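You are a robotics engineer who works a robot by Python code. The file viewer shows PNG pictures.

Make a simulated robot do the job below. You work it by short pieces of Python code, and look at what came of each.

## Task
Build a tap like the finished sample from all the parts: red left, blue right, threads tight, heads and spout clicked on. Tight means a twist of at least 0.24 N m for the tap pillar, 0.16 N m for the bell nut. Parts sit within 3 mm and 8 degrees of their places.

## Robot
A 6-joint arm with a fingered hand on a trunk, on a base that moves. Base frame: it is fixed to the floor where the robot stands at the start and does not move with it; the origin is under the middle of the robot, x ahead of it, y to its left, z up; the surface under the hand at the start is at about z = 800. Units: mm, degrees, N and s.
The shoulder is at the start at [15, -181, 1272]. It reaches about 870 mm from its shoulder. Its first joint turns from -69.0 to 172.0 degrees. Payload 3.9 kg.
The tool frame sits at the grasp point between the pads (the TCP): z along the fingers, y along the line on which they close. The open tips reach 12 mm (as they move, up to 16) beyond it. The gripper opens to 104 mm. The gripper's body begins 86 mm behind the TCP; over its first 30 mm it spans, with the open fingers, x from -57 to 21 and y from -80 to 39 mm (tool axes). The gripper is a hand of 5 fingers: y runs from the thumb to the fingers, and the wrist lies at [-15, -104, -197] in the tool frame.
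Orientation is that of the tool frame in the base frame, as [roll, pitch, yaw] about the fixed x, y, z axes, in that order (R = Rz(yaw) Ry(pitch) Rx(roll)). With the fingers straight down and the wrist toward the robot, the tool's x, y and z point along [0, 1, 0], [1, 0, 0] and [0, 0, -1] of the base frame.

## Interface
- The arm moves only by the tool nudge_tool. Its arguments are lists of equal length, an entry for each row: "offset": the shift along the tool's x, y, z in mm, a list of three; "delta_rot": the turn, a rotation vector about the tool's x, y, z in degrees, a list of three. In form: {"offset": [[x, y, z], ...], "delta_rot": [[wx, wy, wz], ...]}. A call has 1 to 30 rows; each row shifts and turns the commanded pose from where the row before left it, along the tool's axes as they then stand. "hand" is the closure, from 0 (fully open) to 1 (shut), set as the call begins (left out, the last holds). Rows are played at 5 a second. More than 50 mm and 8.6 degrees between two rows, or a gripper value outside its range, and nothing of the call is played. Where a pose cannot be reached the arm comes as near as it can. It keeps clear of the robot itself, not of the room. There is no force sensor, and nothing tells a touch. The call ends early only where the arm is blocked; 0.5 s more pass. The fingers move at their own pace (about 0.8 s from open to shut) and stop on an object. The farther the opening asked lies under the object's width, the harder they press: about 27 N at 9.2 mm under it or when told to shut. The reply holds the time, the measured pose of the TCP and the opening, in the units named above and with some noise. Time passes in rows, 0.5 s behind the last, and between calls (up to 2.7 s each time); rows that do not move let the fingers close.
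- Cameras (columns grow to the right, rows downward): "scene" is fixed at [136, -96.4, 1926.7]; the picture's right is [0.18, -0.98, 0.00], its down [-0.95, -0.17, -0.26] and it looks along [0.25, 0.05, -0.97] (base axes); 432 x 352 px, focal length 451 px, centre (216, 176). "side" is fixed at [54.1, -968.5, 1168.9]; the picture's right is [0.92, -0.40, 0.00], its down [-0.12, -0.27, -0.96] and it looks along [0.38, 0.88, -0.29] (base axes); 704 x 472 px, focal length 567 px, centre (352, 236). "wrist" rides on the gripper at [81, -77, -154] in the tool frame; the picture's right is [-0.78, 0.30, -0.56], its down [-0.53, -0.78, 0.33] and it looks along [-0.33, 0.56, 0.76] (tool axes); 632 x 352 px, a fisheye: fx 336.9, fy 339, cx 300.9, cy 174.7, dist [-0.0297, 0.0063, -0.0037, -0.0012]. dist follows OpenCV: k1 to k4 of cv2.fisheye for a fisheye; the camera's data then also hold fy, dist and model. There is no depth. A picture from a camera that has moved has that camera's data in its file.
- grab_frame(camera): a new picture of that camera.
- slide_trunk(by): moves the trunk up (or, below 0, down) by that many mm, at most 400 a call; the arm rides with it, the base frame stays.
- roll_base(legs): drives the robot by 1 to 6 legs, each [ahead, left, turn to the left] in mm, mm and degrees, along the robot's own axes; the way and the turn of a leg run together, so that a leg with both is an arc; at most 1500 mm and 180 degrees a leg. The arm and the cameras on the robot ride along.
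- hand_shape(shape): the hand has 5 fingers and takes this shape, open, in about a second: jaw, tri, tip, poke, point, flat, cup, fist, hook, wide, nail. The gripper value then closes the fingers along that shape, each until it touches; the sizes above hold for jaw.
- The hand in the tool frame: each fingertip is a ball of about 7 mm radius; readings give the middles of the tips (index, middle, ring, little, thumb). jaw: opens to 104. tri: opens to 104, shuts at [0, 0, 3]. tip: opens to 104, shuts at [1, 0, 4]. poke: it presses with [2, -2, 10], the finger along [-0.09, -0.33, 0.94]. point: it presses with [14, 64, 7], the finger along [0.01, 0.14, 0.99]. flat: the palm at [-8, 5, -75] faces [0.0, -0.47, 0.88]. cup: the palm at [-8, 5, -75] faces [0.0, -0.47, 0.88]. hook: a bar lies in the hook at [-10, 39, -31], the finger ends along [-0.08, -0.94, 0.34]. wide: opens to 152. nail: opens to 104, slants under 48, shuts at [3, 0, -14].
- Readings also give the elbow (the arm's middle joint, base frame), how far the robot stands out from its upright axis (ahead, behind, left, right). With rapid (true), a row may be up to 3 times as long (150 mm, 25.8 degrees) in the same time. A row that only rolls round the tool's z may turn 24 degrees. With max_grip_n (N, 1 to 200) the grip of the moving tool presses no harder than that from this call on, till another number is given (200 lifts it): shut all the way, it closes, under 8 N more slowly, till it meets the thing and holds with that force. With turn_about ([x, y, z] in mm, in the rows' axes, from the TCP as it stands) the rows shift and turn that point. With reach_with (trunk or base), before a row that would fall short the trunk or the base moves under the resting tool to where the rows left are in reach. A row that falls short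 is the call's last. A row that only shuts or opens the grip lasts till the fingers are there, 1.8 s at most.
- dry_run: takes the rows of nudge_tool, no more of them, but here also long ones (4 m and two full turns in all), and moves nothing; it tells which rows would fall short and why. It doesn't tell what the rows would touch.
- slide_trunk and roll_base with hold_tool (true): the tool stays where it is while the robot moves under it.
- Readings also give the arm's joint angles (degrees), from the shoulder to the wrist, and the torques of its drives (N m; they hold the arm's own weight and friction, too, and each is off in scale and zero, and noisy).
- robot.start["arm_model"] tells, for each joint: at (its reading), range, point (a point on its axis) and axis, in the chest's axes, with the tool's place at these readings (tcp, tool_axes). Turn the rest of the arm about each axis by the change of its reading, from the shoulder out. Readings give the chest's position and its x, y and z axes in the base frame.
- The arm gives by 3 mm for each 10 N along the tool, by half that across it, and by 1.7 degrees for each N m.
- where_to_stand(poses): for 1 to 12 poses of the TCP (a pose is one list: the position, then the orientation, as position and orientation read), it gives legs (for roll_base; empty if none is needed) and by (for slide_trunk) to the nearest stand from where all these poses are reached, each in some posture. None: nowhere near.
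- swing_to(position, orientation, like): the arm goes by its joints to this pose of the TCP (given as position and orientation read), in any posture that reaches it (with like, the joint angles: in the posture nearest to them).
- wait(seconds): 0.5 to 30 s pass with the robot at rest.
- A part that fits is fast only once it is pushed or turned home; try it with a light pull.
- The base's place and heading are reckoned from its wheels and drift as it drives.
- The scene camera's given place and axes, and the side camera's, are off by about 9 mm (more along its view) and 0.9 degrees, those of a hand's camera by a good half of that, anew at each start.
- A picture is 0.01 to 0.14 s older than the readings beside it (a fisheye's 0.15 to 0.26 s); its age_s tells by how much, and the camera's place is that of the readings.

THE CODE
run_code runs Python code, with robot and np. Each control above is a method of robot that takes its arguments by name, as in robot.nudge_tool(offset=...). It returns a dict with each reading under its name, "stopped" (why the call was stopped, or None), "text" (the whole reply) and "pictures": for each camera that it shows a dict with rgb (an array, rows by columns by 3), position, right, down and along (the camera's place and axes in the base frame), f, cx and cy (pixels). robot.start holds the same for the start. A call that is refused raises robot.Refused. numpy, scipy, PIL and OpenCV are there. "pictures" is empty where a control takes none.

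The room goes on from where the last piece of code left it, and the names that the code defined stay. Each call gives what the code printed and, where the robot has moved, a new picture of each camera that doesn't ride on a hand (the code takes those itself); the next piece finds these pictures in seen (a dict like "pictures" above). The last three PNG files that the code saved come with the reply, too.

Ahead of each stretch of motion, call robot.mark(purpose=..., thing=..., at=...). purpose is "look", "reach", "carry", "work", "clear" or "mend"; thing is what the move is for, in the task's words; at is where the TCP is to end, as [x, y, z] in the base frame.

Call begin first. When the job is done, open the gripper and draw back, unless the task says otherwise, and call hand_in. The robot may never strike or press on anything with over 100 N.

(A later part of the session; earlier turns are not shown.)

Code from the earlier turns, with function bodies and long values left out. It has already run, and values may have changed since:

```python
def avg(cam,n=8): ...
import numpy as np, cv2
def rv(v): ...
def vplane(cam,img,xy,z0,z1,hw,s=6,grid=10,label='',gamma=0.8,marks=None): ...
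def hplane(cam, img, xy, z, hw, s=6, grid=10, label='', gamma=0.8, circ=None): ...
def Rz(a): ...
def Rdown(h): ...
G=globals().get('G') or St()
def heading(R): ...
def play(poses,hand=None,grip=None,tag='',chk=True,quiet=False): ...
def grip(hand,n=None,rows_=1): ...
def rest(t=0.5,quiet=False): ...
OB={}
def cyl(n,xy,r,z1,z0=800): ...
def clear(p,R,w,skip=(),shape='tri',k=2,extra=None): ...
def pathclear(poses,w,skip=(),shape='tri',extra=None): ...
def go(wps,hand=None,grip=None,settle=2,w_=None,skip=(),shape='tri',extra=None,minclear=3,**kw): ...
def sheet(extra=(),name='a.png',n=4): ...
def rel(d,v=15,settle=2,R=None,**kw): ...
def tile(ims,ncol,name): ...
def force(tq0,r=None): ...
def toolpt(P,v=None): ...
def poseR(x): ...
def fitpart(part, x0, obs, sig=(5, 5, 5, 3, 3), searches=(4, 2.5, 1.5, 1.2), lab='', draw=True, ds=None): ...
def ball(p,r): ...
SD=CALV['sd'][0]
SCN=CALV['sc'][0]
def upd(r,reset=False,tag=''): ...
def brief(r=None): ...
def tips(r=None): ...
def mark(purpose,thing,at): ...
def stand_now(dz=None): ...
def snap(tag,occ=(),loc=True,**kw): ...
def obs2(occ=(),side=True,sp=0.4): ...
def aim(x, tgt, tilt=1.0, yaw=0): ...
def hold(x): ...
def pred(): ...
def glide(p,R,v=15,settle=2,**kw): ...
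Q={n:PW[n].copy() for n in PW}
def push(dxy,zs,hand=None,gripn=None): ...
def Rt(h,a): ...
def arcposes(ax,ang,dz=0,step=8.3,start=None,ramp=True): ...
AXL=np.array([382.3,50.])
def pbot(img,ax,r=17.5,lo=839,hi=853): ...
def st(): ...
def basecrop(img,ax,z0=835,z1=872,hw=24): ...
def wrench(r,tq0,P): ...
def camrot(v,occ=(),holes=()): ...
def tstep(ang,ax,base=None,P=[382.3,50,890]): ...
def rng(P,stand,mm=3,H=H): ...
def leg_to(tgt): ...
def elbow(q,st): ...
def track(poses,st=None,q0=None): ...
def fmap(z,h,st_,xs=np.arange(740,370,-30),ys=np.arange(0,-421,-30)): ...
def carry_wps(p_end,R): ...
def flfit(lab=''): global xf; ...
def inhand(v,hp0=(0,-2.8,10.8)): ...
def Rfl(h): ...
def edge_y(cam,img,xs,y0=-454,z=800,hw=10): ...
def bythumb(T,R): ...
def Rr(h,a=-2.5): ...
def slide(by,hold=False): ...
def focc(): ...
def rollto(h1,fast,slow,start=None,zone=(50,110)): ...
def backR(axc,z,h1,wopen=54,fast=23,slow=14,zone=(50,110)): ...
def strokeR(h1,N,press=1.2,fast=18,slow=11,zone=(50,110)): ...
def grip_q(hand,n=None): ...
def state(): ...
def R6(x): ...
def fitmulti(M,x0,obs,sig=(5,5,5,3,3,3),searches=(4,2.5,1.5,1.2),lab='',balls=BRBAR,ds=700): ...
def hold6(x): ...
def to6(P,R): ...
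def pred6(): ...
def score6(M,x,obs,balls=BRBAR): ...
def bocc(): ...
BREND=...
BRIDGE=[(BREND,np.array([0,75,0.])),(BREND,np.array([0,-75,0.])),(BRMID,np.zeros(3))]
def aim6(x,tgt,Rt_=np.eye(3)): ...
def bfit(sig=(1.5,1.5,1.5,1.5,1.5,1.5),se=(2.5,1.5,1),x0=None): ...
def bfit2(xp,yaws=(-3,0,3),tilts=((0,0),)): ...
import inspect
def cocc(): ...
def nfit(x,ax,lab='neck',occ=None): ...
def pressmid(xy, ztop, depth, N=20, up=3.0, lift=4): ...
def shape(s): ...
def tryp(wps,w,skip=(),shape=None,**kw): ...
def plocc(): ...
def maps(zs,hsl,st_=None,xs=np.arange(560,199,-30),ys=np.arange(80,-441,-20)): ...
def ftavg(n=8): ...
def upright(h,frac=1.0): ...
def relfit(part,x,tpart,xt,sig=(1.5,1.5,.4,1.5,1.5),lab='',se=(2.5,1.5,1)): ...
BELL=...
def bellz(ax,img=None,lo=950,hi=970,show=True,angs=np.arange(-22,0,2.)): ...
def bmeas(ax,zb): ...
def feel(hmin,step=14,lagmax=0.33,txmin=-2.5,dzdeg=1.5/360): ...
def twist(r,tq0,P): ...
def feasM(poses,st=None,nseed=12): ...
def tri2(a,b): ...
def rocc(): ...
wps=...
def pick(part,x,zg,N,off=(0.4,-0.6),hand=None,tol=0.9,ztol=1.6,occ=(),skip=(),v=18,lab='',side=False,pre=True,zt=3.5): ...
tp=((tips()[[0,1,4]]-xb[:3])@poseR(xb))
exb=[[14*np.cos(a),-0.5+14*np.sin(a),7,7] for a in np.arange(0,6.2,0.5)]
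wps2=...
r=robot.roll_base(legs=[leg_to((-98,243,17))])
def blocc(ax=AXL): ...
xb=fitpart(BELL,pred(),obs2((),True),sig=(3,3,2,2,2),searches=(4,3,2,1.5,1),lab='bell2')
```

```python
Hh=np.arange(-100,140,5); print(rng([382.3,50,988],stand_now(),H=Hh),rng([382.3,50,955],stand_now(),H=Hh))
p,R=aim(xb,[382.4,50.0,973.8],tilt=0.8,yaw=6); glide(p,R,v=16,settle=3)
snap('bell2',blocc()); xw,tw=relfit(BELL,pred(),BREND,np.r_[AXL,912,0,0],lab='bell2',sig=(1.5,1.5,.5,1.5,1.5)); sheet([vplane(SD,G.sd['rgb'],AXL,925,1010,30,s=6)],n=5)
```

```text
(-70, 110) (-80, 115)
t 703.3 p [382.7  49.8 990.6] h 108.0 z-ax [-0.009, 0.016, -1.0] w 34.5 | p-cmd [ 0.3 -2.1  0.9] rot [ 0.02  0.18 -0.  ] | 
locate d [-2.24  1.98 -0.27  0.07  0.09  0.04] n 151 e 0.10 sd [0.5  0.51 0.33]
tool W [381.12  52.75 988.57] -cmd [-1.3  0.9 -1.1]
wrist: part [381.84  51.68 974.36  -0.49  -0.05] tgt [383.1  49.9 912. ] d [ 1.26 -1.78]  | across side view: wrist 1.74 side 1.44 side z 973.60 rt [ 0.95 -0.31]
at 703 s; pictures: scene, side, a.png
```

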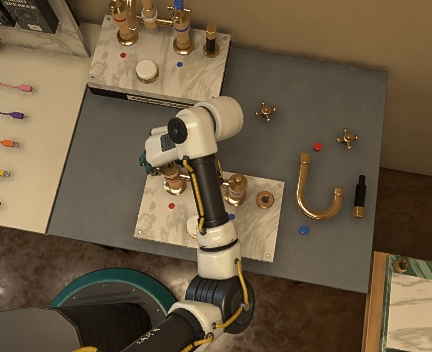

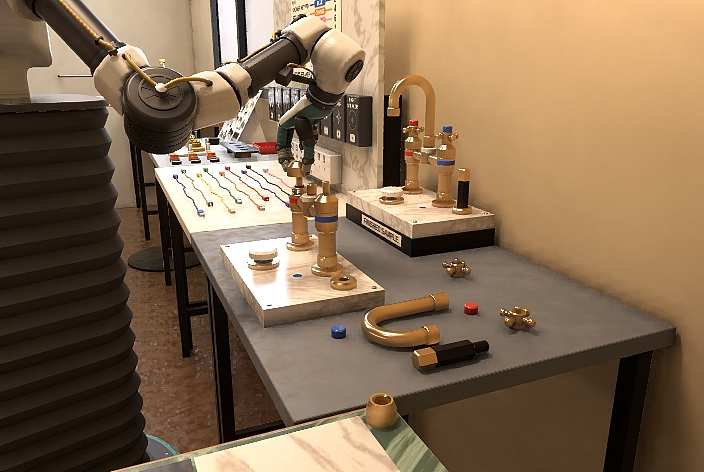

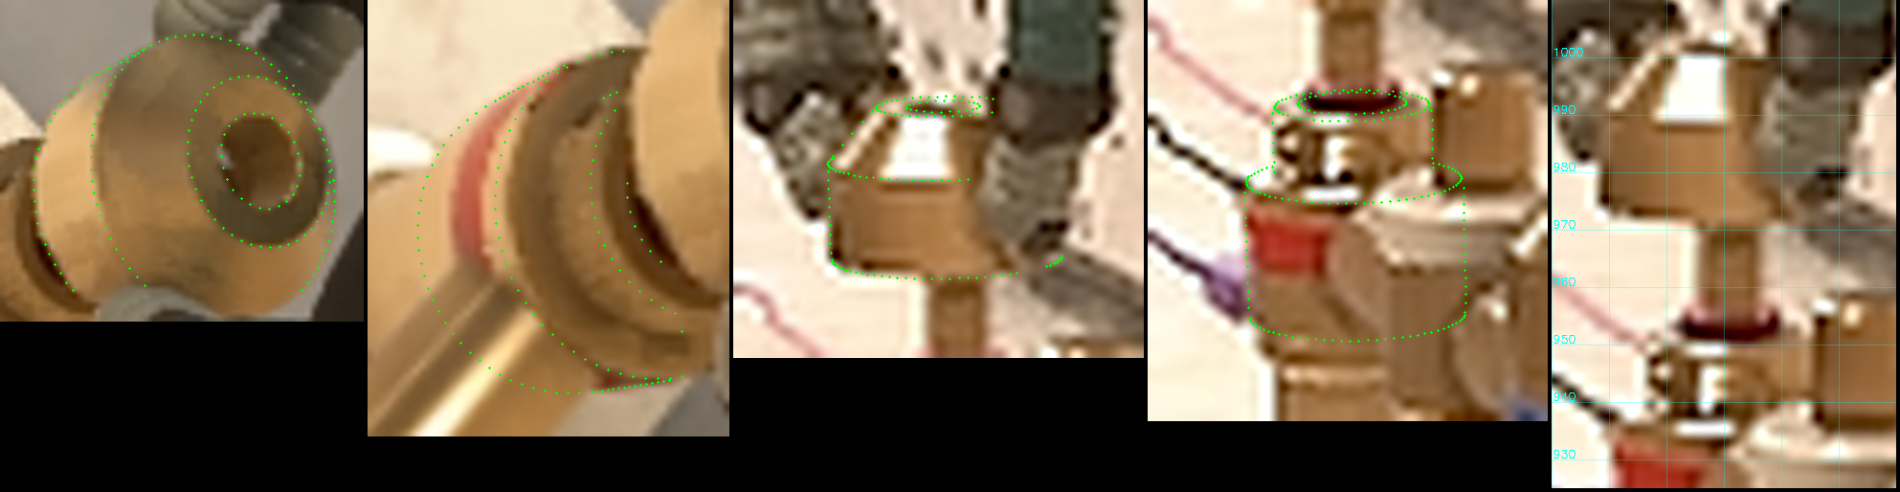

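```python
hold(xw); rel(np.array([0.8,-1.7,-1.5]),settle=3)
snap('bell2',blocc()); xw,tw=relfit(BELL,pred(),BREND,np.r_[382.0,49.7,912,0,0],lab='bell2',sig=(1.5,1.5,.5,1.5,1.5)); sheet([vplane(SD,G.sd['rgb'],AXL,925,1010,30,s=6)],n=5)
```

```text
in hand [-0.39 -1.47 14.18] [ 0.    0.03 -1.  ]
t 704.2 p [383.2  49.  988.9] h 108.0 z-ax [-0.007, 0.014, -1.0] w 34.5 | p-cmd [-0.1 -1.2  0.7] rot [-0.04  0.05 -0.  ] | 
locate d [-0.76  2.86 -0.66  0.1   0.04 -0.02] n 150 e 0.11 sd [0.5  0.51 0.34]
tool W [381.95  51.26 988.04] -cmd [-1.3  1.1 -0.1]
wrist: part [382.81  50.69 973.76  -0.48  -0.56] tgt [383.87  51.18 912.  ] d [1.06 0.5 ]  | across side view: wrist 0.86 side 0.35 side z 973.42 rt [ 0.95 -0.31]
at 704 s; pictures: scene, side, a.png
```

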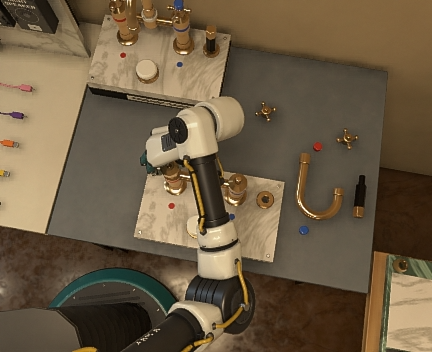

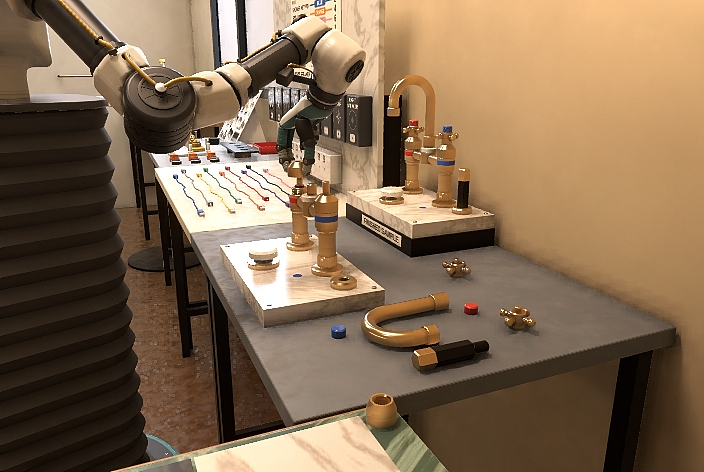

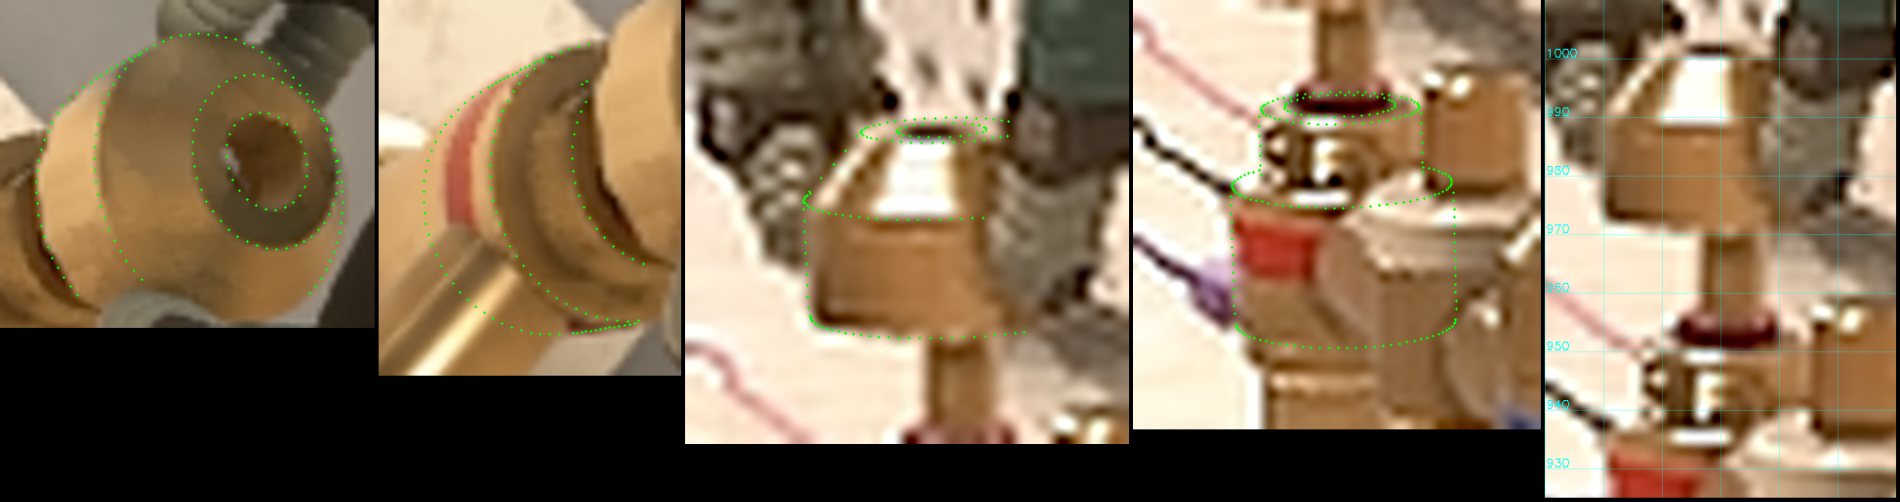

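```python
hold(xw)
push([0.8,0.0],[1.5,3.5,6,8.5,11,11,11])
snap('bell2',blocc()); xb=fitpart(BELL,pred(),obs2((),True),sig=(1.5,1.5,1.5,1.5,1.5),searches=(3,2,1.5,1),lab='bell2'); print(G.r['fingertips'][::4]); sheet([vplane(SD,G.sd['rgb'],AXL,925,1005,30,s=6)])
```

```text
in hand [-0.66 -1.04 14.26] [ 0.01  0.03 -1.  ]
t 705.7 p [383.1  49.8 976.6] h 108.0 z-ax [-0.009, 0.016, -1.0] w 34.3 | p-cmd [-0.9 -0.4 -0.6] rot [ 0.02  0.18 -0.  ] | 
force [-0.  -0.1 -3.5] give [-0.8  0.8 -1.3]
locate d [-0.68  0.71 -0.48  0.04  0.05 -0.  ] n 149 e 0.11 sd [0.48 0.5  0.32]
tool W [382.62  51.17 976.13] -cmd [-1.4  1.  -1. ]
bell2 pose [384.46  51.19 963.64  -1.36  -2.2 ] sd [0.23 0.34 0.32 0.58 0.59] n [170, 137]
[[9.5, 22.3, 3.2], [0.2, -24.6, 2.5]]
at 706 s; pictures: scene, side, a.png
```

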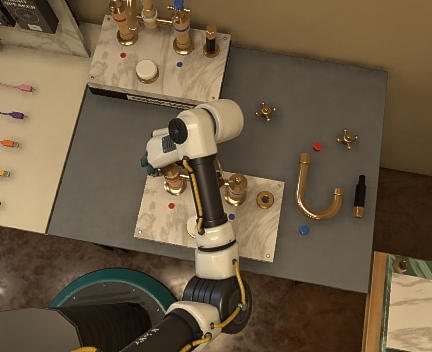

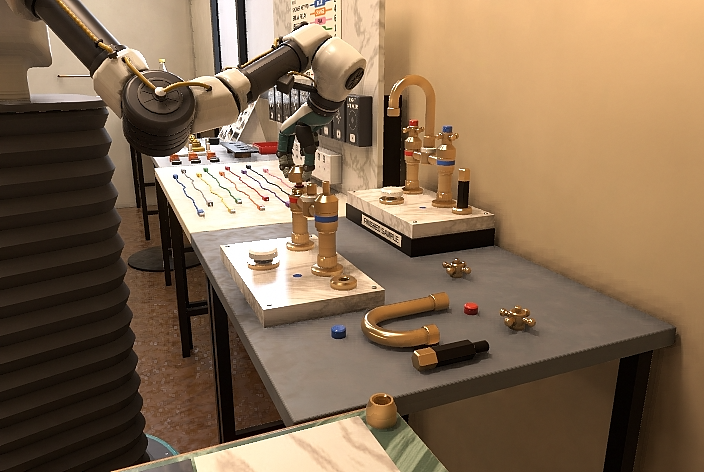

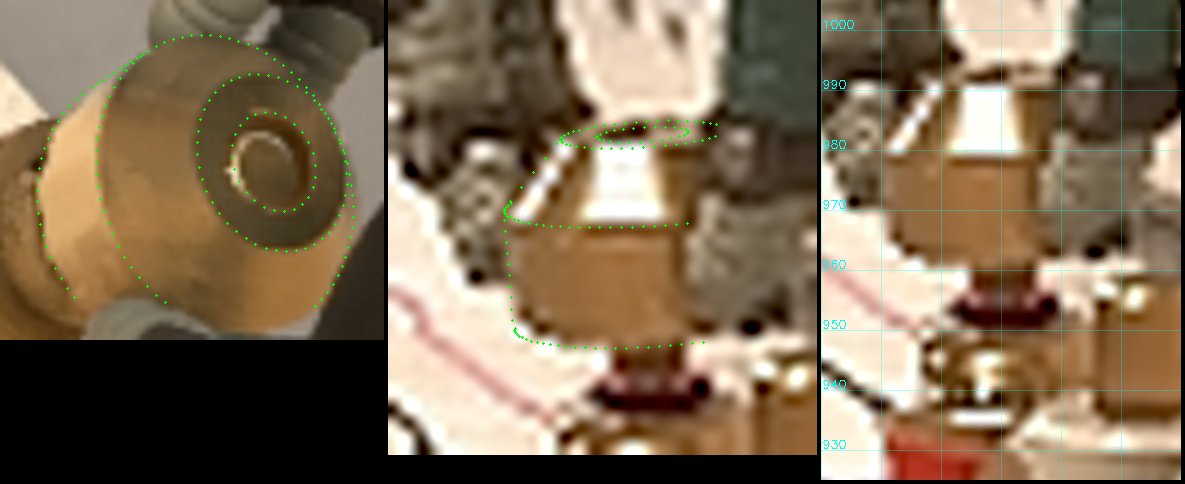

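```python
hold(xb)
p,R=aim(xb,[383.0,50.4,954.5],tilt=0.8); glide(p,R,v=8,settle=3)
snap('bell2',blocc()); xb=fitpart(BELL,pred(),obs2((),True),sig=(1.5,1.5,1.5,1.5,1.5),searches=(3,2,1.5,1),lab='bell2'); hold(xb)
tn=fitpart(BREND,np.r_[AXL,912,0,0],obs2([(BELL,xb)],True),sig=(1.5,1.5,.3,.2,.2),searches=(2,1.5,1),lab='neck'); sheet([vplane(SD,G.sd['rgb'],AXL,925,1005,30,s=6)],n=5)
```

```text
in hand [-1.8  -0.74 12.47] [ 0.03  0.05 -1.  ]
t 707.0 p [382.8  49.7 967.3] h 107.9 z-ax [-0.035, 0.04, -0.999] w 34.3 | p-cmd [-0.1  0.5 -0.8] rot [ 0.33 -0.07 -0.13] | 
locate d [-0.83  2.4  -0.38  0.07  0.04  0.06] n 134 e 0.10 sd [0.47 0.48 0.35]
tool W [381.14  51.07 966.55] -cmd [-1.8  1.9 -1.5]
bell2 pose [383.05  51.47 953.91   0.27  -1.47] sd [0.21 0.34 0.32 0.56 0.53] n [168, 135]
in hand [-2.21 -0.84 12.58] [ 0.05  0.05 -1.  ]
neck pose [383.29  49.72 912.15  -0.01   0.02] sd [0.2  0.33 0.25 0.2  0.2 ] n [54, 140]
at 707 s; pictures: scene, side, a.png
```

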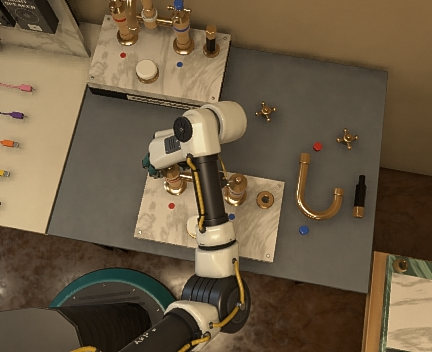

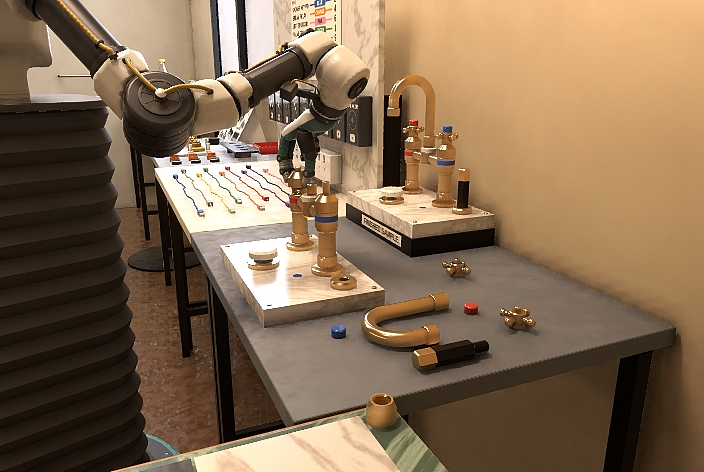

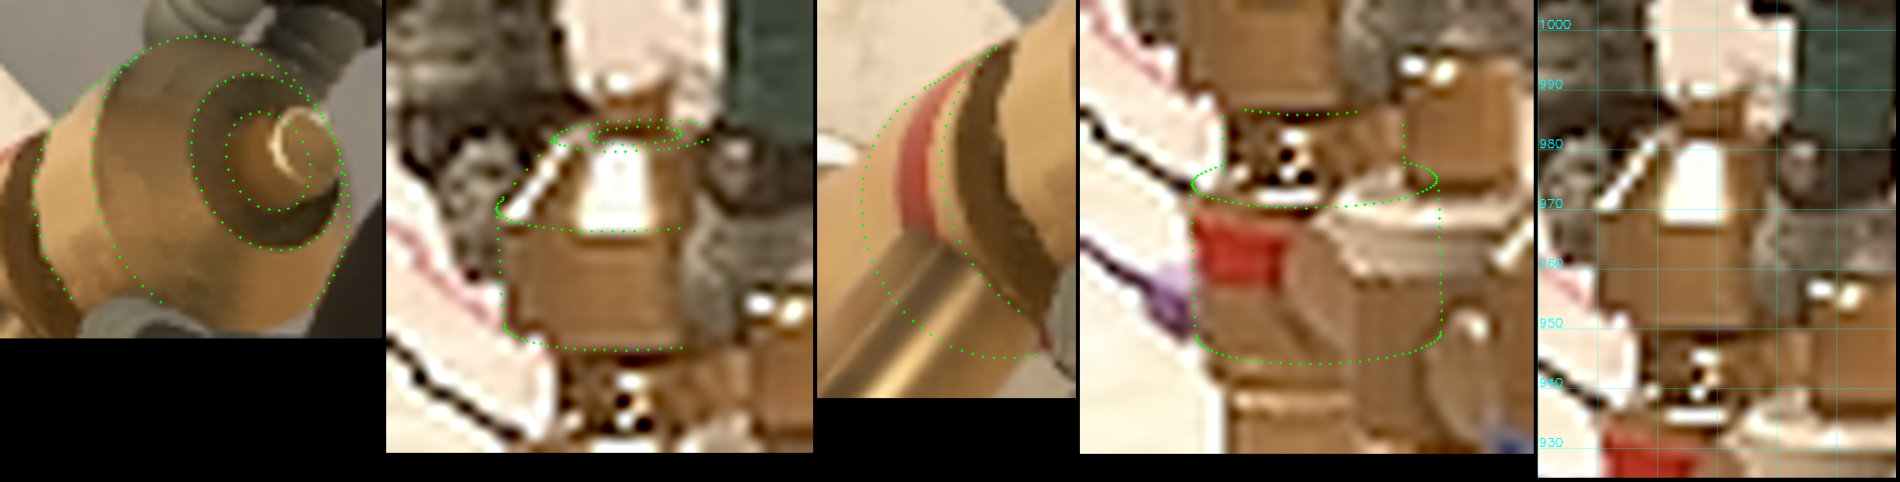

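```python
print(G.r['time_s'],G.p.round(1))
G.tq0=np.array(G.r['joint torques']); e0=G.p-G.pc
p,R=aim(xb,[383.0,50.4,953.9],tilt=0.6)
play([(p+[0,0,-z],R) for z in (0.3,2,4,6.5,8.5,9.5,9.5,9.5)],chk=False); print('force',force(G.tq0).round(1),'give',(G.p-G.pc-e0).round(1))
snap('bell2',blocc()); xb=fitpart(BELL,pred(),obs2((),True),sig=(1.5,1.5,2,1.5,1.5),searches=(3,2,1.5,1),lab='bell2'); hold(xb); print(G.r['fingertips'][::4]); sheet([vplane(SD,G.sd['rgb'],AXL,925,1005,30,s=6)])
```

```text
707.0 [382.8  49.7 967.3]
t 708.7 p [383.8  47.1 959.4] h 108.0 z-ax [-0.051, 0.031, -0.998] w 32.9 | p-cmd [ 0.7 -1.   0.8] rot [-0.   -0.06  0.08] | 
force [-3.4  0.6  1.9] give [ 0.8 -1.5  1.6]
locate d [-2.39  1.7   0.36  0.05  0.09  0.07] n 134 e 0.10 sd [0.46 0.47 0.34]
tool W [382.08  49.84 958.44] -cmd [-1.   1.7 -0.2]
bell2 pose [383.55  50.12 946.35   0.32   0.38] sd [0.19 0.33 0.32 0.55 0.51] n [170, 133]
in hand [-1.95 -0.75 12.  ] [ 0.03  0.04 -1.  ]
[[9.5, 22.3, 3.2], [0.2, -24.6, 2.5]]
at 709 s; pictures: scene, side, a.png
```

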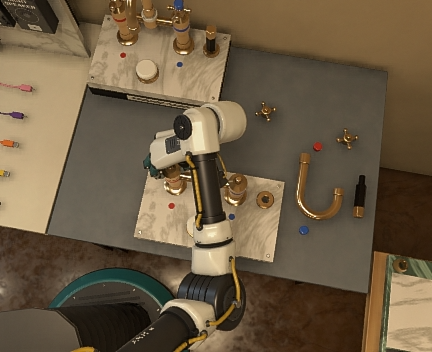

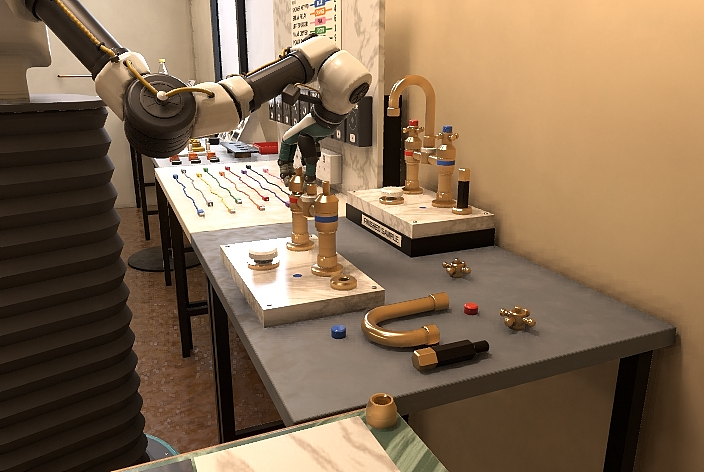

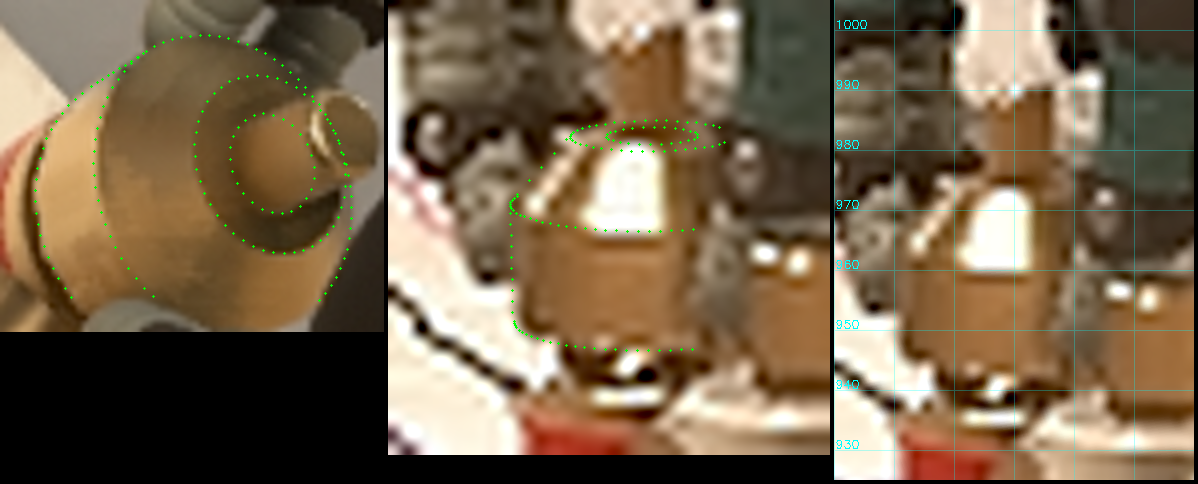

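```python
mark('work','bell nut',[382.3,50,953])
axb=(G.pc+G.Rc@G.hp)[:2]+[-0.8,0]; print(axb)
a=(G.pc+[-0.6,0,-1.2],G.Rc)
P=[a]+arcposes(axb,-185,dz=-0.7,start=a); print(len(P),track(P)[:,7].min(),pathclear(P,34,('cartR.i','brR','brR.n'),'tri'))
play(P+[P[-1]]*2); state()
axc=np.array([383.0,49.0])
print([clear(np.r_[axc,958],Rdown(h),50,('cartR.i','brR','brR.n'),'tri',1)[0] for h in (-80,-60,70,90,110)],[clear(np.r_[axc,952],Rdown(h),50,('cartR.i','brR','brR.n'),'tri',1)[0] for h in (-80,-60,70,90,110)])
backR(axc,958.5,110,wopen=50); z1=bmeas(AXL,945.3); z_=bellz(AXL); sheet(); brief()
```

```text
[383.78  48.4 ]
25 5.998974582309214 [(7.7, 'bridge.bar'), (9.8, 'ring.i'), (12.1, 'brC.p')]
t 714.2 p [385.8  49.1 958.2] h -77.0 z-ax [0.054, -0.034, -0.998] w 32.9 | p-cmd [0.7 0.6 1.5] rot [ 0.1  -0.33  0.08] | 
h -77 lag [ 0.1  -0.33  0.08] dp [ 0.9 -0.4 -1.5] tq [-1.   -0.2   0.03] tips [[9.5, 22.3], [-9.0, 23.3], [0.2, -24.6]]
[(4.4, 'ring.i'), (9.3, 'ring.i'), (11.4, 'bridge.bar'), (9.5, 'bridge.bar'), (11.9, 'bridge.bar')] [(1.3, 'ring.i'), (5.4, 'bridge.bar'), (5.8, 'bridge.bar'), (3.5, 'bridge.bar'), (6.5, 'bridge.bar')]
bell fit [382.41  50.49 945.54  -0.12   0.17] in tool [-2.3 -1.2 13.4]
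shoulder z 964.0 -> bottom 946.0 (grad 18.2)
t 718.3 p [380.7  47.3 959.5] h 110.0 z-ax [0.005, 0.002, -1.0] w 50.6 | p-cmd [-2.3 -1.7  1. ] rot [ 0.1  -0.28  0.03] |
at 718 s; pictures: scene, side, a.png
```

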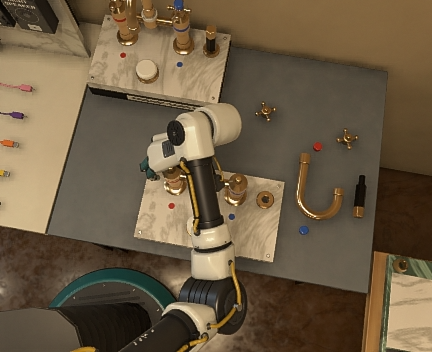

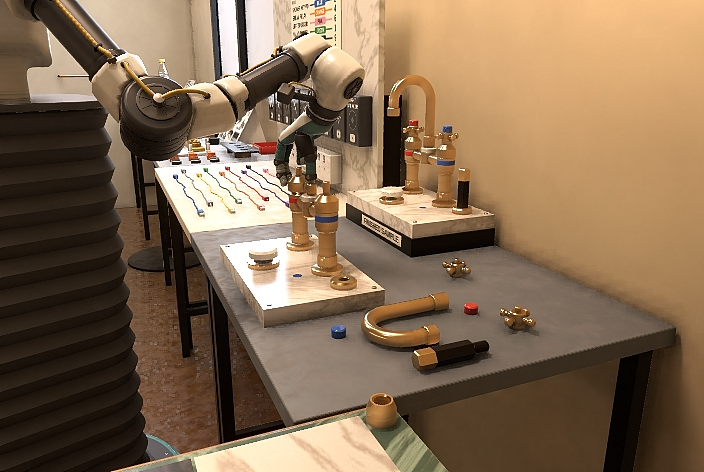

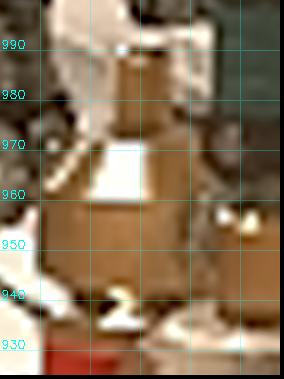

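```python
axc=np.array([384.0,49.2]); tot=185; zb=z1
p=np.r_[axc,G.pc[2]]; play([(p,G.Rc)],chk=False,quiet=True)
for k in range(3):
    strokeR(-73,12,press=1.8); state(); tot+=183; zb-=0.76
    backR(axc,zb+13.2,110,wopen=47); z1=bmeas(AXL,zb); z_=bellz(AXL); print('total',tot)
sheet()
```

```text
t 723.9 p [383.   46.7 957.7] h -73.4 z-ax [0.009, -0.001, -1.0] w 34.3 | p-cmd [-1.  -2.5  1. ] rot [-0.05 -0.54 -0.37] | 
h -73 lag [-0.05 -0.54 -0.37] dp [-1.7  2.1 -1. ] tq [-0.9   0.1   0.16] tips [[9.0, 22.6], [-8.0, 22.1], [0.1, -25.8]]
bell fit [382.6   50.36 944.56   0.05  -0.07] in tool [ 0.8 -1.4 13. ]
shoulder z 962.2 -> bottom 944.2 (grad 17.7)
total 368
t 732.5 p [383.9  47.1 957.5] h -73.3 z-ax [0.001, 0.004, -1.0] w 33.3 | p-cmd [-0.1 -2.1  1.3] rot [ 0.22 -0.04 -0.27] | 
h -73 lag [ 0.22 -0.04 -0.27] dp [-0.7  2.  -1.3] tq [-1.13  0.    0.05] tips [[8.1, 22.2], [-9.6, 23.9], [-0.2, -26.1]]
bell fit [382.37  51.24 943.92  -0.16   0.22] in tool [ 1.3 -1.  15.9]
shoulder z 962.2 -> bottom 944.2 (grad 18.0)
total 551
t 740.9 p [381.2  47.9 955.9] h -73.2 z-ax [0.003, 0.003, -1.0] w 32.5 | p-cmd [-2.8 -1.3  0.4] rot [ 0.15 -0.16 -0.17] | 
h -73 lag [ 0.15 -0.16 -0.17] dp [-3.1  0.5 -0.4] tq [-0.82  0.62  0.18] tips [[8.8, 24.0], [-9.2, 22.1], [-0.1, -26.2]]
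bell fit [383.58  51.16 943.46  -0.19   0.24] in tool [-0.2 -0.1 15.5]
shoulder z 962.2 -> bottom 944.2 (grad 18.9)
total 734
at 745 s; pictures: scene, side, a.png
```

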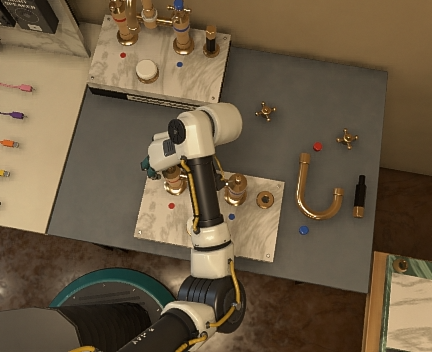

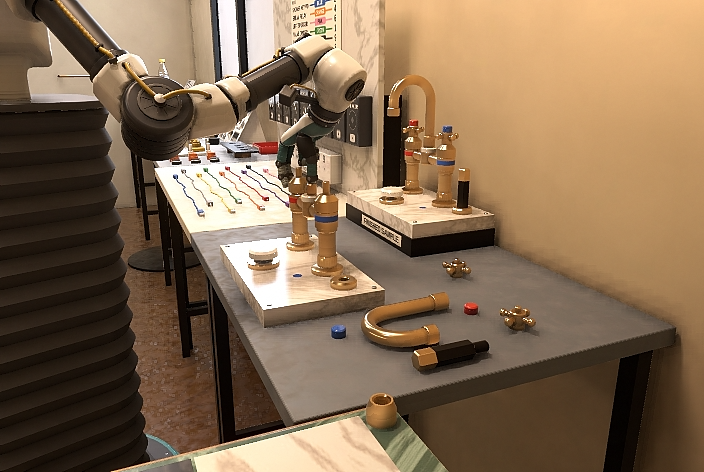

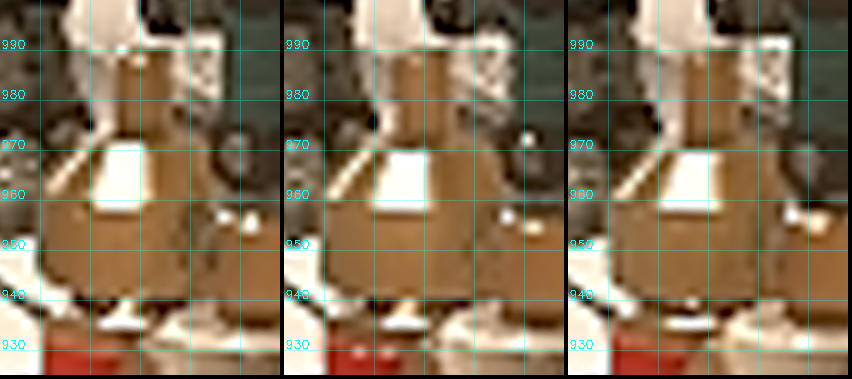

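```python
for k in range(3):
    strokeR(-73,12,press=1.6); ft,lag,dp=state(); tot+=183; zb-=0.76
    if lag[2]>0.55 or ft[4,0]<-3.5: print('resistance'); break
    backR(axc,zb+12.6,110,wopen=47); z1=bmeas(AXL,zb); z_=bellz(AXL); print('total',tot)
sheet()
```

```text
t 749.5 p [382.6  47.3 956.1] h -73.0 z-ax [0.006, -0.0, -1.0] w 33.1 | p-cmd [-1.4 -1.9  1.2] rot [-0.01 -0.32  0.03] | 
h -73 lag [-0.01 -0.32  0.03] dp [-1.9  1.4 -1.2] tq [-1.44 -0.03  0.2 ] tips [[8.5, 22.9], [-9.2, 21.6], [0.3, -25.2]]
bell fit [383.15  51.16 942.46  -0.01   0.02] in tool [-0.  -1.2 11.9]
shoulder z 960.2 -> bottom 942.2 (grad 18.2)
total 917
t 758.0 p [383.   47.2 953.1] h -73.2 z-ax [-0.001, 0.002, -1.0] w 33.3 | p-cmd [-1.  -2.  -0.4] rot [ 0.1   0.03 -0.17] | 
h -73 lag [ 0.1   0.03 -0.17] dp [-1.6  1.6  0.4] tq [-1.2   0.4   0.15] tips [[8.6, 23.2], [-8.9, 21.2], [-0.8, -25.8]]
bell fit [383.3   50.92 941.7    0.01   0.15] in tool [-0.9 -0.3 12.1]
shoulder z 960.2 -> bottom 942.2 (grad 19.1)
total 1100
t 766.6 p [383.8  47.8 954. ] h -73.3 z-ax [0.002, 0.001, -1.0] w 33.8 | p-cmd [-0.2 -1.4  1.2] rot [ 0.03 -0.1  -0.27] | 
h -73 lag [ 0.03 -0.1  -0.27] dp [-0.6  1.3 -1.2] tq [-1.05  0.2   0.08] tips [[10.1, 23.4], [-9.4, 22.8], [0.2, -25.7]]
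bell fit [383.82  51.1  940.8   -0.11   0.21] in tool [ 0.2 -0.8 13.9]
shoulder z 958.4 -> bottom 940.4 (grad 15.6)
total 1283
at 770 s; pictures: scene, side, a.png
```

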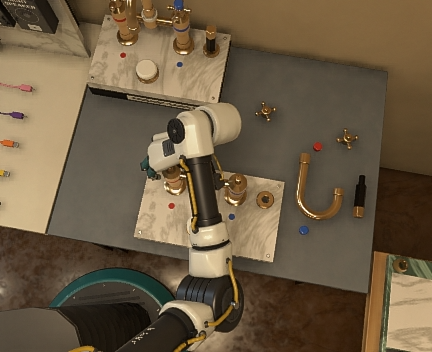

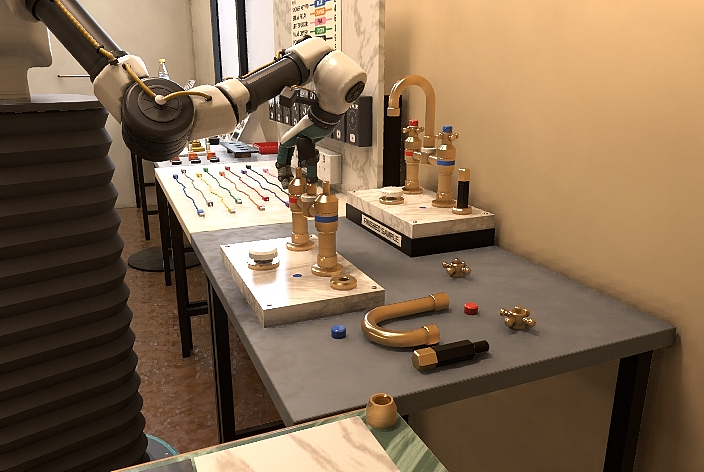

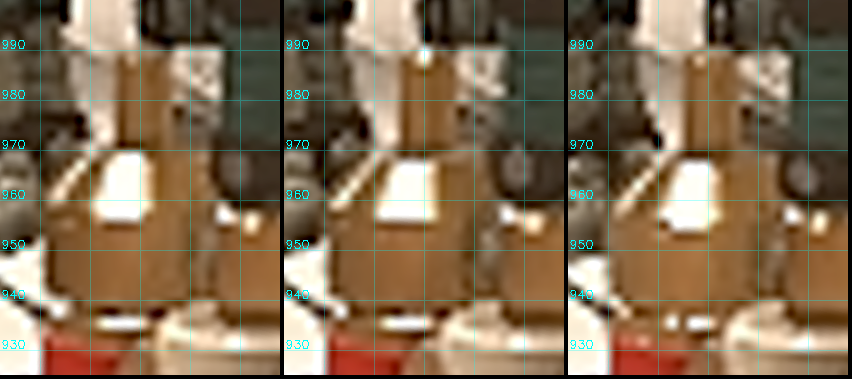

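```python
grip_q(1.0,24); state()
a=(G.pc-[0,0,0.3],Rz(-3)@G.Rc); P=[a]+rollto(30,14,10,a); play(P+[P[-1]],quiet=True); ft,lag,dp=state()
n0=len(G.log)
if lag[2]<0.55 and ft[4,0]>-3: print(feel(-74,step=14,lagmax=0.55,txmin=-3))
print('total',tot+110-heading(G.Rc))
```

```text
h 110 lag [ 0.03  0.22 -0.37] dp [ 0.7 -0.6 -0.3] tq [-0.01 -0.02  0.17] tips [[8.9, 23.7], [-8.9, 23.6], [-0.8, -25.3]]
h 30 lag [ 0.01 -0.22 -0.27] dp [-0.7 -1.   0.1] tq [-0.62  0.67  0.15] tips [[8.9, 22.9], [-9.6, 23.2], [-1.0, -25.2]]
h 16 lag [ 0.22 -0.04  0.13] dp [-1.1 -0.9 -0.1] tq [-0.97  1.14  0.23] tips [[8.9, 22.9], [-9.6, 23.2], [0.1, -24.8]]
h 2 lag [ 0.11 -0.2   0.03] dp [-1.  -0.7 -0.3] tq [-1.3   0.92  0.15] tips [[8.9, 22.9], [-8.9, 22.3], [-0.8, -25.3]]
h -12 lag [ 0.37 -0.18  0.13] dp [-1.1 -0.1 -0.4] tq [-1.2   0.94  0.18] tips [[8.9, 22.9], [-8.9, 22.3], [-0.8, -25.3]]
h -26 lag [ 0.23 -0.22  0.03] dp [-1.   0.1 -0.4] tq [-1.33  0.73  0.21] tips [[8.9, 22.9], [-8.9, 22.3], [-0.8, -25.3]]
h -40 lag [ 0.04 -0.42 -0.07] dp [-0.2 -0.7 -0.7] tq [-1.2   0.57  0.35] tips [[8.9, 22.9], [-9.4, 23.1], [-2.6, -24.4]]
h -54 lag [ 0.12 -0.16  0.53] dp [-0.5 -0.4 -0.7] tq [-1.54  0.12  0.38] tips [[9.0, 22.4], [-9.4, 23.1], [-2.6, -24.4]]
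h -68 lag [ 0.08 -0.19  0.63] dp [-0.8 -0.4 -0.6] tq [-1.1   0.31  0.53] tips [[9.0, 22.4], [-8.2, 23.2], [-4.7, -23.5]]
True
total 1461.0
at 781 s; pictures: scene, side
```

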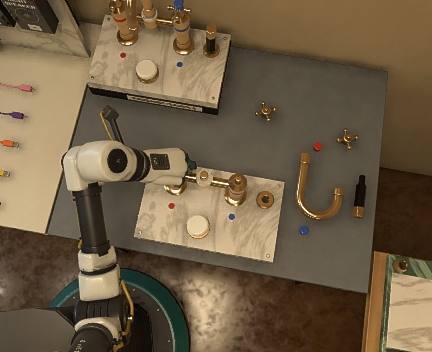

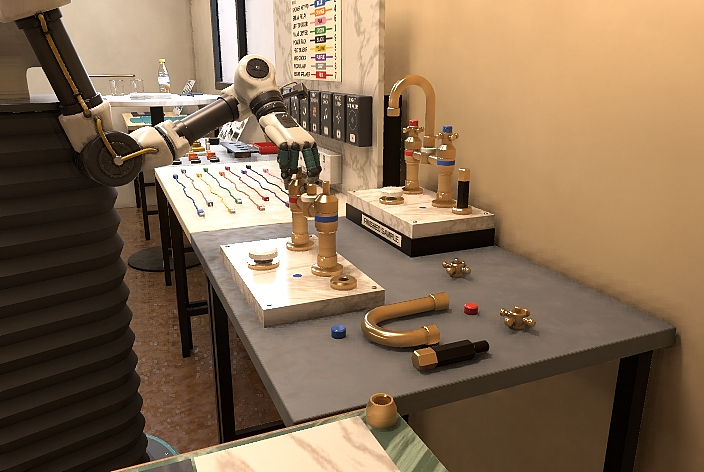

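```python
free=[e for e in G.log[-60:] if abs(e['orientation'][2]-G.r['orientation'][2]+5)<4 and e['time_s']<770 and e['width']<40]
tqf=np.mean([e['joint torques'] for e in free],0); print(len(free),tqf.round(2))
print(twist(G.r,tqf,None))
for k in range(2):
    play([(G.pc,G.Rc@rv([0,0,4]))]*2,chk=False,quiet=True); ft,lag,dp=state(); print(twist(G.r,tqf,None)[0])
    if lag[2]>0.85 or ft[4,0]<-5.8 or abs(dp[0])>4: break
```

```text
11 [ 9.72  6.21  0.05  6.05 -1.15  0.07  0.13]
(array([-0.52,  9.57,  6.67, -0.16, -0.  , -0.48]), array([1.04, 1.45, 1.31, 0.14, 0.15, 0.11]))
h -72 lag [-0.   -0.    0.73] dp [-0.1  0.3  0.2] tq [-1.09  0.78  0.73] tips [[10.1, 22.4], [-8.2, 23.2], [-4.7, -23.5]]
[ 1.71 11.81  9.11 -0.14 -0.   -0.61]
h -76 lag [-0.05 -0.22  1.13] dp [-3.1  0.6 -1.2] tq [-1.08  0.79  0.74] tips [[9.9, 24.1], [-10.7, 21.5], [-4.7, -23.5]]
[ 2.44 11.76  9.24 -0.11  0.02 -0.63]
at 783 s; pictures: scene, side
```

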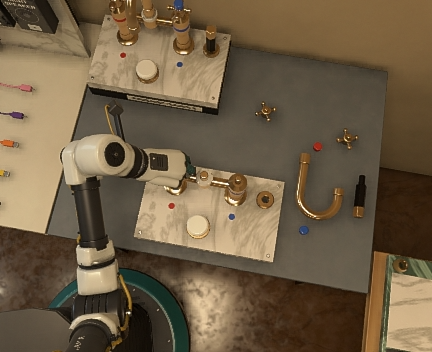

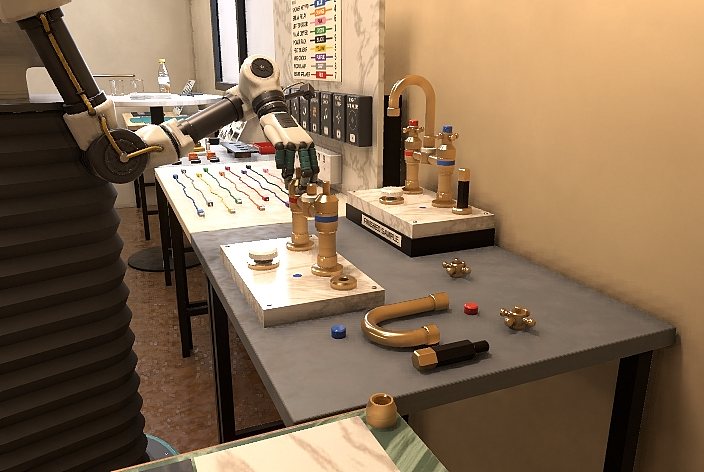

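```python
cyl('bellL.i',AXL,21,968,938)
A=np.array
GR={'h1':[[(A([620.4,-141,z]),Rdown(h)) for z in (822,860)] for h in (-20,70)],
 'h2':[[(A([584,-360,z]),Rdown(h)) for z in (822,860)] for h in (-26,64)],
 'hL':[[(A([382.3,50,z]),Rdown(h)) for z in (990,1025)] for h in (45,-45)],
 'hR':[[(A([382.3,-100,z]),Rdown(h)) for z in (990,1025)] for h in (45,-45)],
 'cR':[[(A([552.6,-289.3,z]),Rdown(h)) for z in (811,850)] for h in (-30,0,30)],
 'cB':[[(A([329.7,-282,z]),Rdown(h)) for z in (811,860)] for h in (-70,-40,100)],
 'spP':[[(A([420,-409.7,z]),Rdown(90)) for z in (814,860)]],
 'spQ':[[(A([381.7,-173.6,z]),Rt(0,-90)) for z in (895,935)]],
 'soP':[[(A([450,-260,z]),Rdown(90)) for z in (814,870)]],
 'soQ':[[(A([382.3,-25,z]),Rt(0,-90)) for z in (1030,1060)]]}
allp=[p for g in GR.values() for o in g for p in o]
def cover(st_):
    m,q=feasM(allp,st_,nseed=5); i=0; out={}
    for k,g in GR.items():
        b=[]
        for o in g: b.append(m[i:i+len(o)].min()); i+=len(o)
        out[k]=int(round(max(b)))
    return out
import time; t0=time.time(); res=[]
for bx in (-70,-30):
  for by in (0,50,100):
    for bh in (10,20,30):
        c=cover((bx,by,bh,70)); res.append((sum(v>=4 for v in c.values()),bx,by,bh,c))
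res.sort(key=lambda e:-e[0])
for r_ in res[:12]: print(r_)
print(time.time()-t0)
```

```text
(9, -30, 0, 10, {'h1': 11, 'h2': 28, 'hL': -30, 'hR': 6, 'cR': 34, 'cB': 28, 'spP': 19, 'spQ': 16, 'soP': 21, 'soQ': 18})
(8, -30, 50, 10, {'h1': 16, 'h2': 22, 'hL': -30, 'hR': 8, 'cR': 33, 'cB': 23, 'spP': -30, 'spQ': 10, 'soP': 21, 'soQ': 11})
(8, -30, 100, 10, {'h1': 20, 'h2': 13, 'hL': -10, 'hR': 8, 'cR': 34, 'cB': 28, 'spP': -30, 'spQ': 7, 'soP': 20, 'soQ': 6})
(7, -70, 0, 10, {'h1': -22, 'h2': 8, 'hL': -30, 'hR': 9, 'cR': 28, 'cB': 22, 'spP': -30, 'spQ': 23, 'soP': 19, 'soQ': 22})
(7, -70, 0, 20, {'h1': 13, 'h2': 25, 'hL': -30, 'hR': 9, 'cR': 35, 'cB': 18, 'spP': 9, 'spQ': -30, 'soP': 30, 'soQ': 2})
(7, -70, 0, 30, {'h1': 28, 'h2': 30, 'hL': 0, 'hR': 1, 'cR': 38, 'cB': 23, 'spP': 5, 'spQ': -30, 'soP': 11, 'soQ': 10})
(6, -70, 50, 10, {'h1': -10, 'h2': -5, 'hL': -30, 'hR': 16, 'cR': 25, 'cB': 23, 'spP': -30, 'spQ': 17, 'soP': 12, 'soQ': 18})
(6, -70, 50, 20, {'h1': 16, 'h2': 18, 'hL': -2, 'hR': 9, 'cR': 34, 'cB': 27, 'spP': -30, 'spQ': -30, 'soP': 27, 'soQ': -30})
(6, -70, 50, 30, {'h1': 30, 'h2': 25, 'hL': 9, 'hR': -30, 'cR': 31, 'cB': 21, 'spP': -30, 'spQ': -30, 'soP': 8, 'soQ': 0})
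(6, -70, 100, 20, {'h1': 16, 'h2': 5, 'hL': 11, 'hR': 3, 'cR': 30, 'cB': 25, 'spP': -30, 'spQ': -30, 'soP': 13, 'soQ': -30})
(6, -30, 0, 20, {'h1': 18, 'h2': 39, 'hL': -30, 'hR': 2, 'cR': 36, 'cB': 15, 'spP': 13, 'spQ': -30, 'soP': 26, 'soQ': -5})
(6, -30, 50, 20, {'h1': 23, 'h2': 34, 'hL': -11, 'hR': -8, 'cR': 35, 'cB': 23, 'spP': 5, 'spQ': -30, 'soP': 21, 'soQ': -30})
4.682773590087891
at 783 s; pictures: none, as the robot has not moved
```

```python
for st_ in [(-65,110,22,70),(-65,100,25,70),(-70,120,25,70),(-60,130,20,70),(-70,90,25,70)]: print(st_,cover(st_))
s=avg('scene',10); sd=avg('side',10)
ims=[hplane(SCN,s['rgb'],Q[n],819,36,6,grid=10,label=n) for n in ('head1','head2')]+[vplane(SD,sd['rgb'],Q[n][:2],785,850,36,s=6,grid=5) for n in ('head1','head2')]
tile(ims,2,'a.png')
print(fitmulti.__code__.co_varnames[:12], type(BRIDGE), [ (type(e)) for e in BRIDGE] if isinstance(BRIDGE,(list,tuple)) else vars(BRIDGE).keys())
print(BRIDGE if not isinstance(BRIDGE,(list,tuple)) else [[(np.round(k,2) if isinstance(k,np.ndarray) else k) for k in e] for e in BRIDGE])
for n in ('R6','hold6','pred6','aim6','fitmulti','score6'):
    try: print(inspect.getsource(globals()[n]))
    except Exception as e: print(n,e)
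```

```text
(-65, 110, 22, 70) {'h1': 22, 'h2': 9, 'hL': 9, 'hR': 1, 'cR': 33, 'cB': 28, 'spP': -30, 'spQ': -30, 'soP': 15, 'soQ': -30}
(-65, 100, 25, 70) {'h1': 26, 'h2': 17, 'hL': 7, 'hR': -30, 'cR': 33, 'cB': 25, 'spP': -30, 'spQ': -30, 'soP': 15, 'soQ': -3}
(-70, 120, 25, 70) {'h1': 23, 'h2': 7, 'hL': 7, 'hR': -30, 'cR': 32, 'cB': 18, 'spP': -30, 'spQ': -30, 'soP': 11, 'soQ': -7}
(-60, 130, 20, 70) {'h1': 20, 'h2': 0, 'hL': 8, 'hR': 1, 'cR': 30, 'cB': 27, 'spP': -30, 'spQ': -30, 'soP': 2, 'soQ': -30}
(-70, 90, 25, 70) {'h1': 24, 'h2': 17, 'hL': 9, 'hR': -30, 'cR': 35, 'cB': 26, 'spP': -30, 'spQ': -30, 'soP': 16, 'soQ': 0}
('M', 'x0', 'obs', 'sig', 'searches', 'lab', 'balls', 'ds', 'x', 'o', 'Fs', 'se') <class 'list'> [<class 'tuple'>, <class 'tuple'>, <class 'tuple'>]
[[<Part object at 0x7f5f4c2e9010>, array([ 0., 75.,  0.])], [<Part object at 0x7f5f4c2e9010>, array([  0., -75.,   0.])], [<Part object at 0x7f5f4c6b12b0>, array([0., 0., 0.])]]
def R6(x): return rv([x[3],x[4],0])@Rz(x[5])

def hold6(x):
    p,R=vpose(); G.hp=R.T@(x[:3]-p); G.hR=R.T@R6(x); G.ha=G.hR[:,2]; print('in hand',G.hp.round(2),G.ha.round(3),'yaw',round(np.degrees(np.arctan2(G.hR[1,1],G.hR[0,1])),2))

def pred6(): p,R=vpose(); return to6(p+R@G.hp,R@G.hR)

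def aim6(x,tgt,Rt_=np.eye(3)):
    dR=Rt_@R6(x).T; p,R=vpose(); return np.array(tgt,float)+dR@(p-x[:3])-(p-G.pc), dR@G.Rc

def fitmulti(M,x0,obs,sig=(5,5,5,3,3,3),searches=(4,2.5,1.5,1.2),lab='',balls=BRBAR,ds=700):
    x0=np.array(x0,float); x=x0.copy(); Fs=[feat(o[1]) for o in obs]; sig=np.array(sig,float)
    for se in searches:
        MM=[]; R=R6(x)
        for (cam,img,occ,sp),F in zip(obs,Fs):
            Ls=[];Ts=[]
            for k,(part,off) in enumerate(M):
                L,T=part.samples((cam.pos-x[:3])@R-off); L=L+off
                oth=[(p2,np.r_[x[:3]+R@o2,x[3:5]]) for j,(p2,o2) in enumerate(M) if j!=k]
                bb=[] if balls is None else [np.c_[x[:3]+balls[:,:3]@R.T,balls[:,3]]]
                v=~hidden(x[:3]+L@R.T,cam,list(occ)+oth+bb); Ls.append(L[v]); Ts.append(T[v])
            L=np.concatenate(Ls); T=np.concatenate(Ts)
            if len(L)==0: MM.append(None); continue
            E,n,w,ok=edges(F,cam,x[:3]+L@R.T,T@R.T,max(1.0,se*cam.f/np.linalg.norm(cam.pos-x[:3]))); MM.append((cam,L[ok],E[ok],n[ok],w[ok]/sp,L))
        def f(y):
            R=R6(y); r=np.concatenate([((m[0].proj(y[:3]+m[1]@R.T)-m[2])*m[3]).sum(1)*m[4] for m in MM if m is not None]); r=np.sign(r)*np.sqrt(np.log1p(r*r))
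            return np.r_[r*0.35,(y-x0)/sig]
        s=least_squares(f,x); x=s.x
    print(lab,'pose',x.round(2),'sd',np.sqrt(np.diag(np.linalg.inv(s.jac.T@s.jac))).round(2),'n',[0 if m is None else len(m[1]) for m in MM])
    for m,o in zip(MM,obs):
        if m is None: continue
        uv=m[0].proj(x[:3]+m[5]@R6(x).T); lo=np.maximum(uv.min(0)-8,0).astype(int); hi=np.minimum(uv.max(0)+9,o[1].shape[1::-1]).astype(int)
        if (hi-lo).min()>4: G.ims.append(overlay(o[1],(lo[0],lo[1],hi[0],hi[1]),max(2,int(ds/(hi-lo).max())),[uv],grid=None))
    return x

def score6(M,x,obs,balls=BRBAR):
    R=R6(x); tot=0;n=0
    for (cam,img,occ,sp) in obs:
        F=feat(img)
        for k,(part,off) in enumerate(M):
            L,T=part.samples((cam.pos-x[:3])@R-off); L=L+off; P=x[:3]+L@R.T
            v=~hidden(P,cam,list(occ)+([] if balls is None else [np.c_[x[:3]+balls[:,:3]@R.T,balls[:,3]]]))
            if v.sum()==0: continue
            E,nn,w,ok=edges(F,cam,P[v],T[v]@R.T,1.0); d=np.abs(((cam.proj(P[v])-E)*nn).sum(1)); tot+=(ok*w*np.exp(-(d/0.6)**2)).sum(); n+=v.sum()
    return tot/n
at 783 s; pictures: a.png
```

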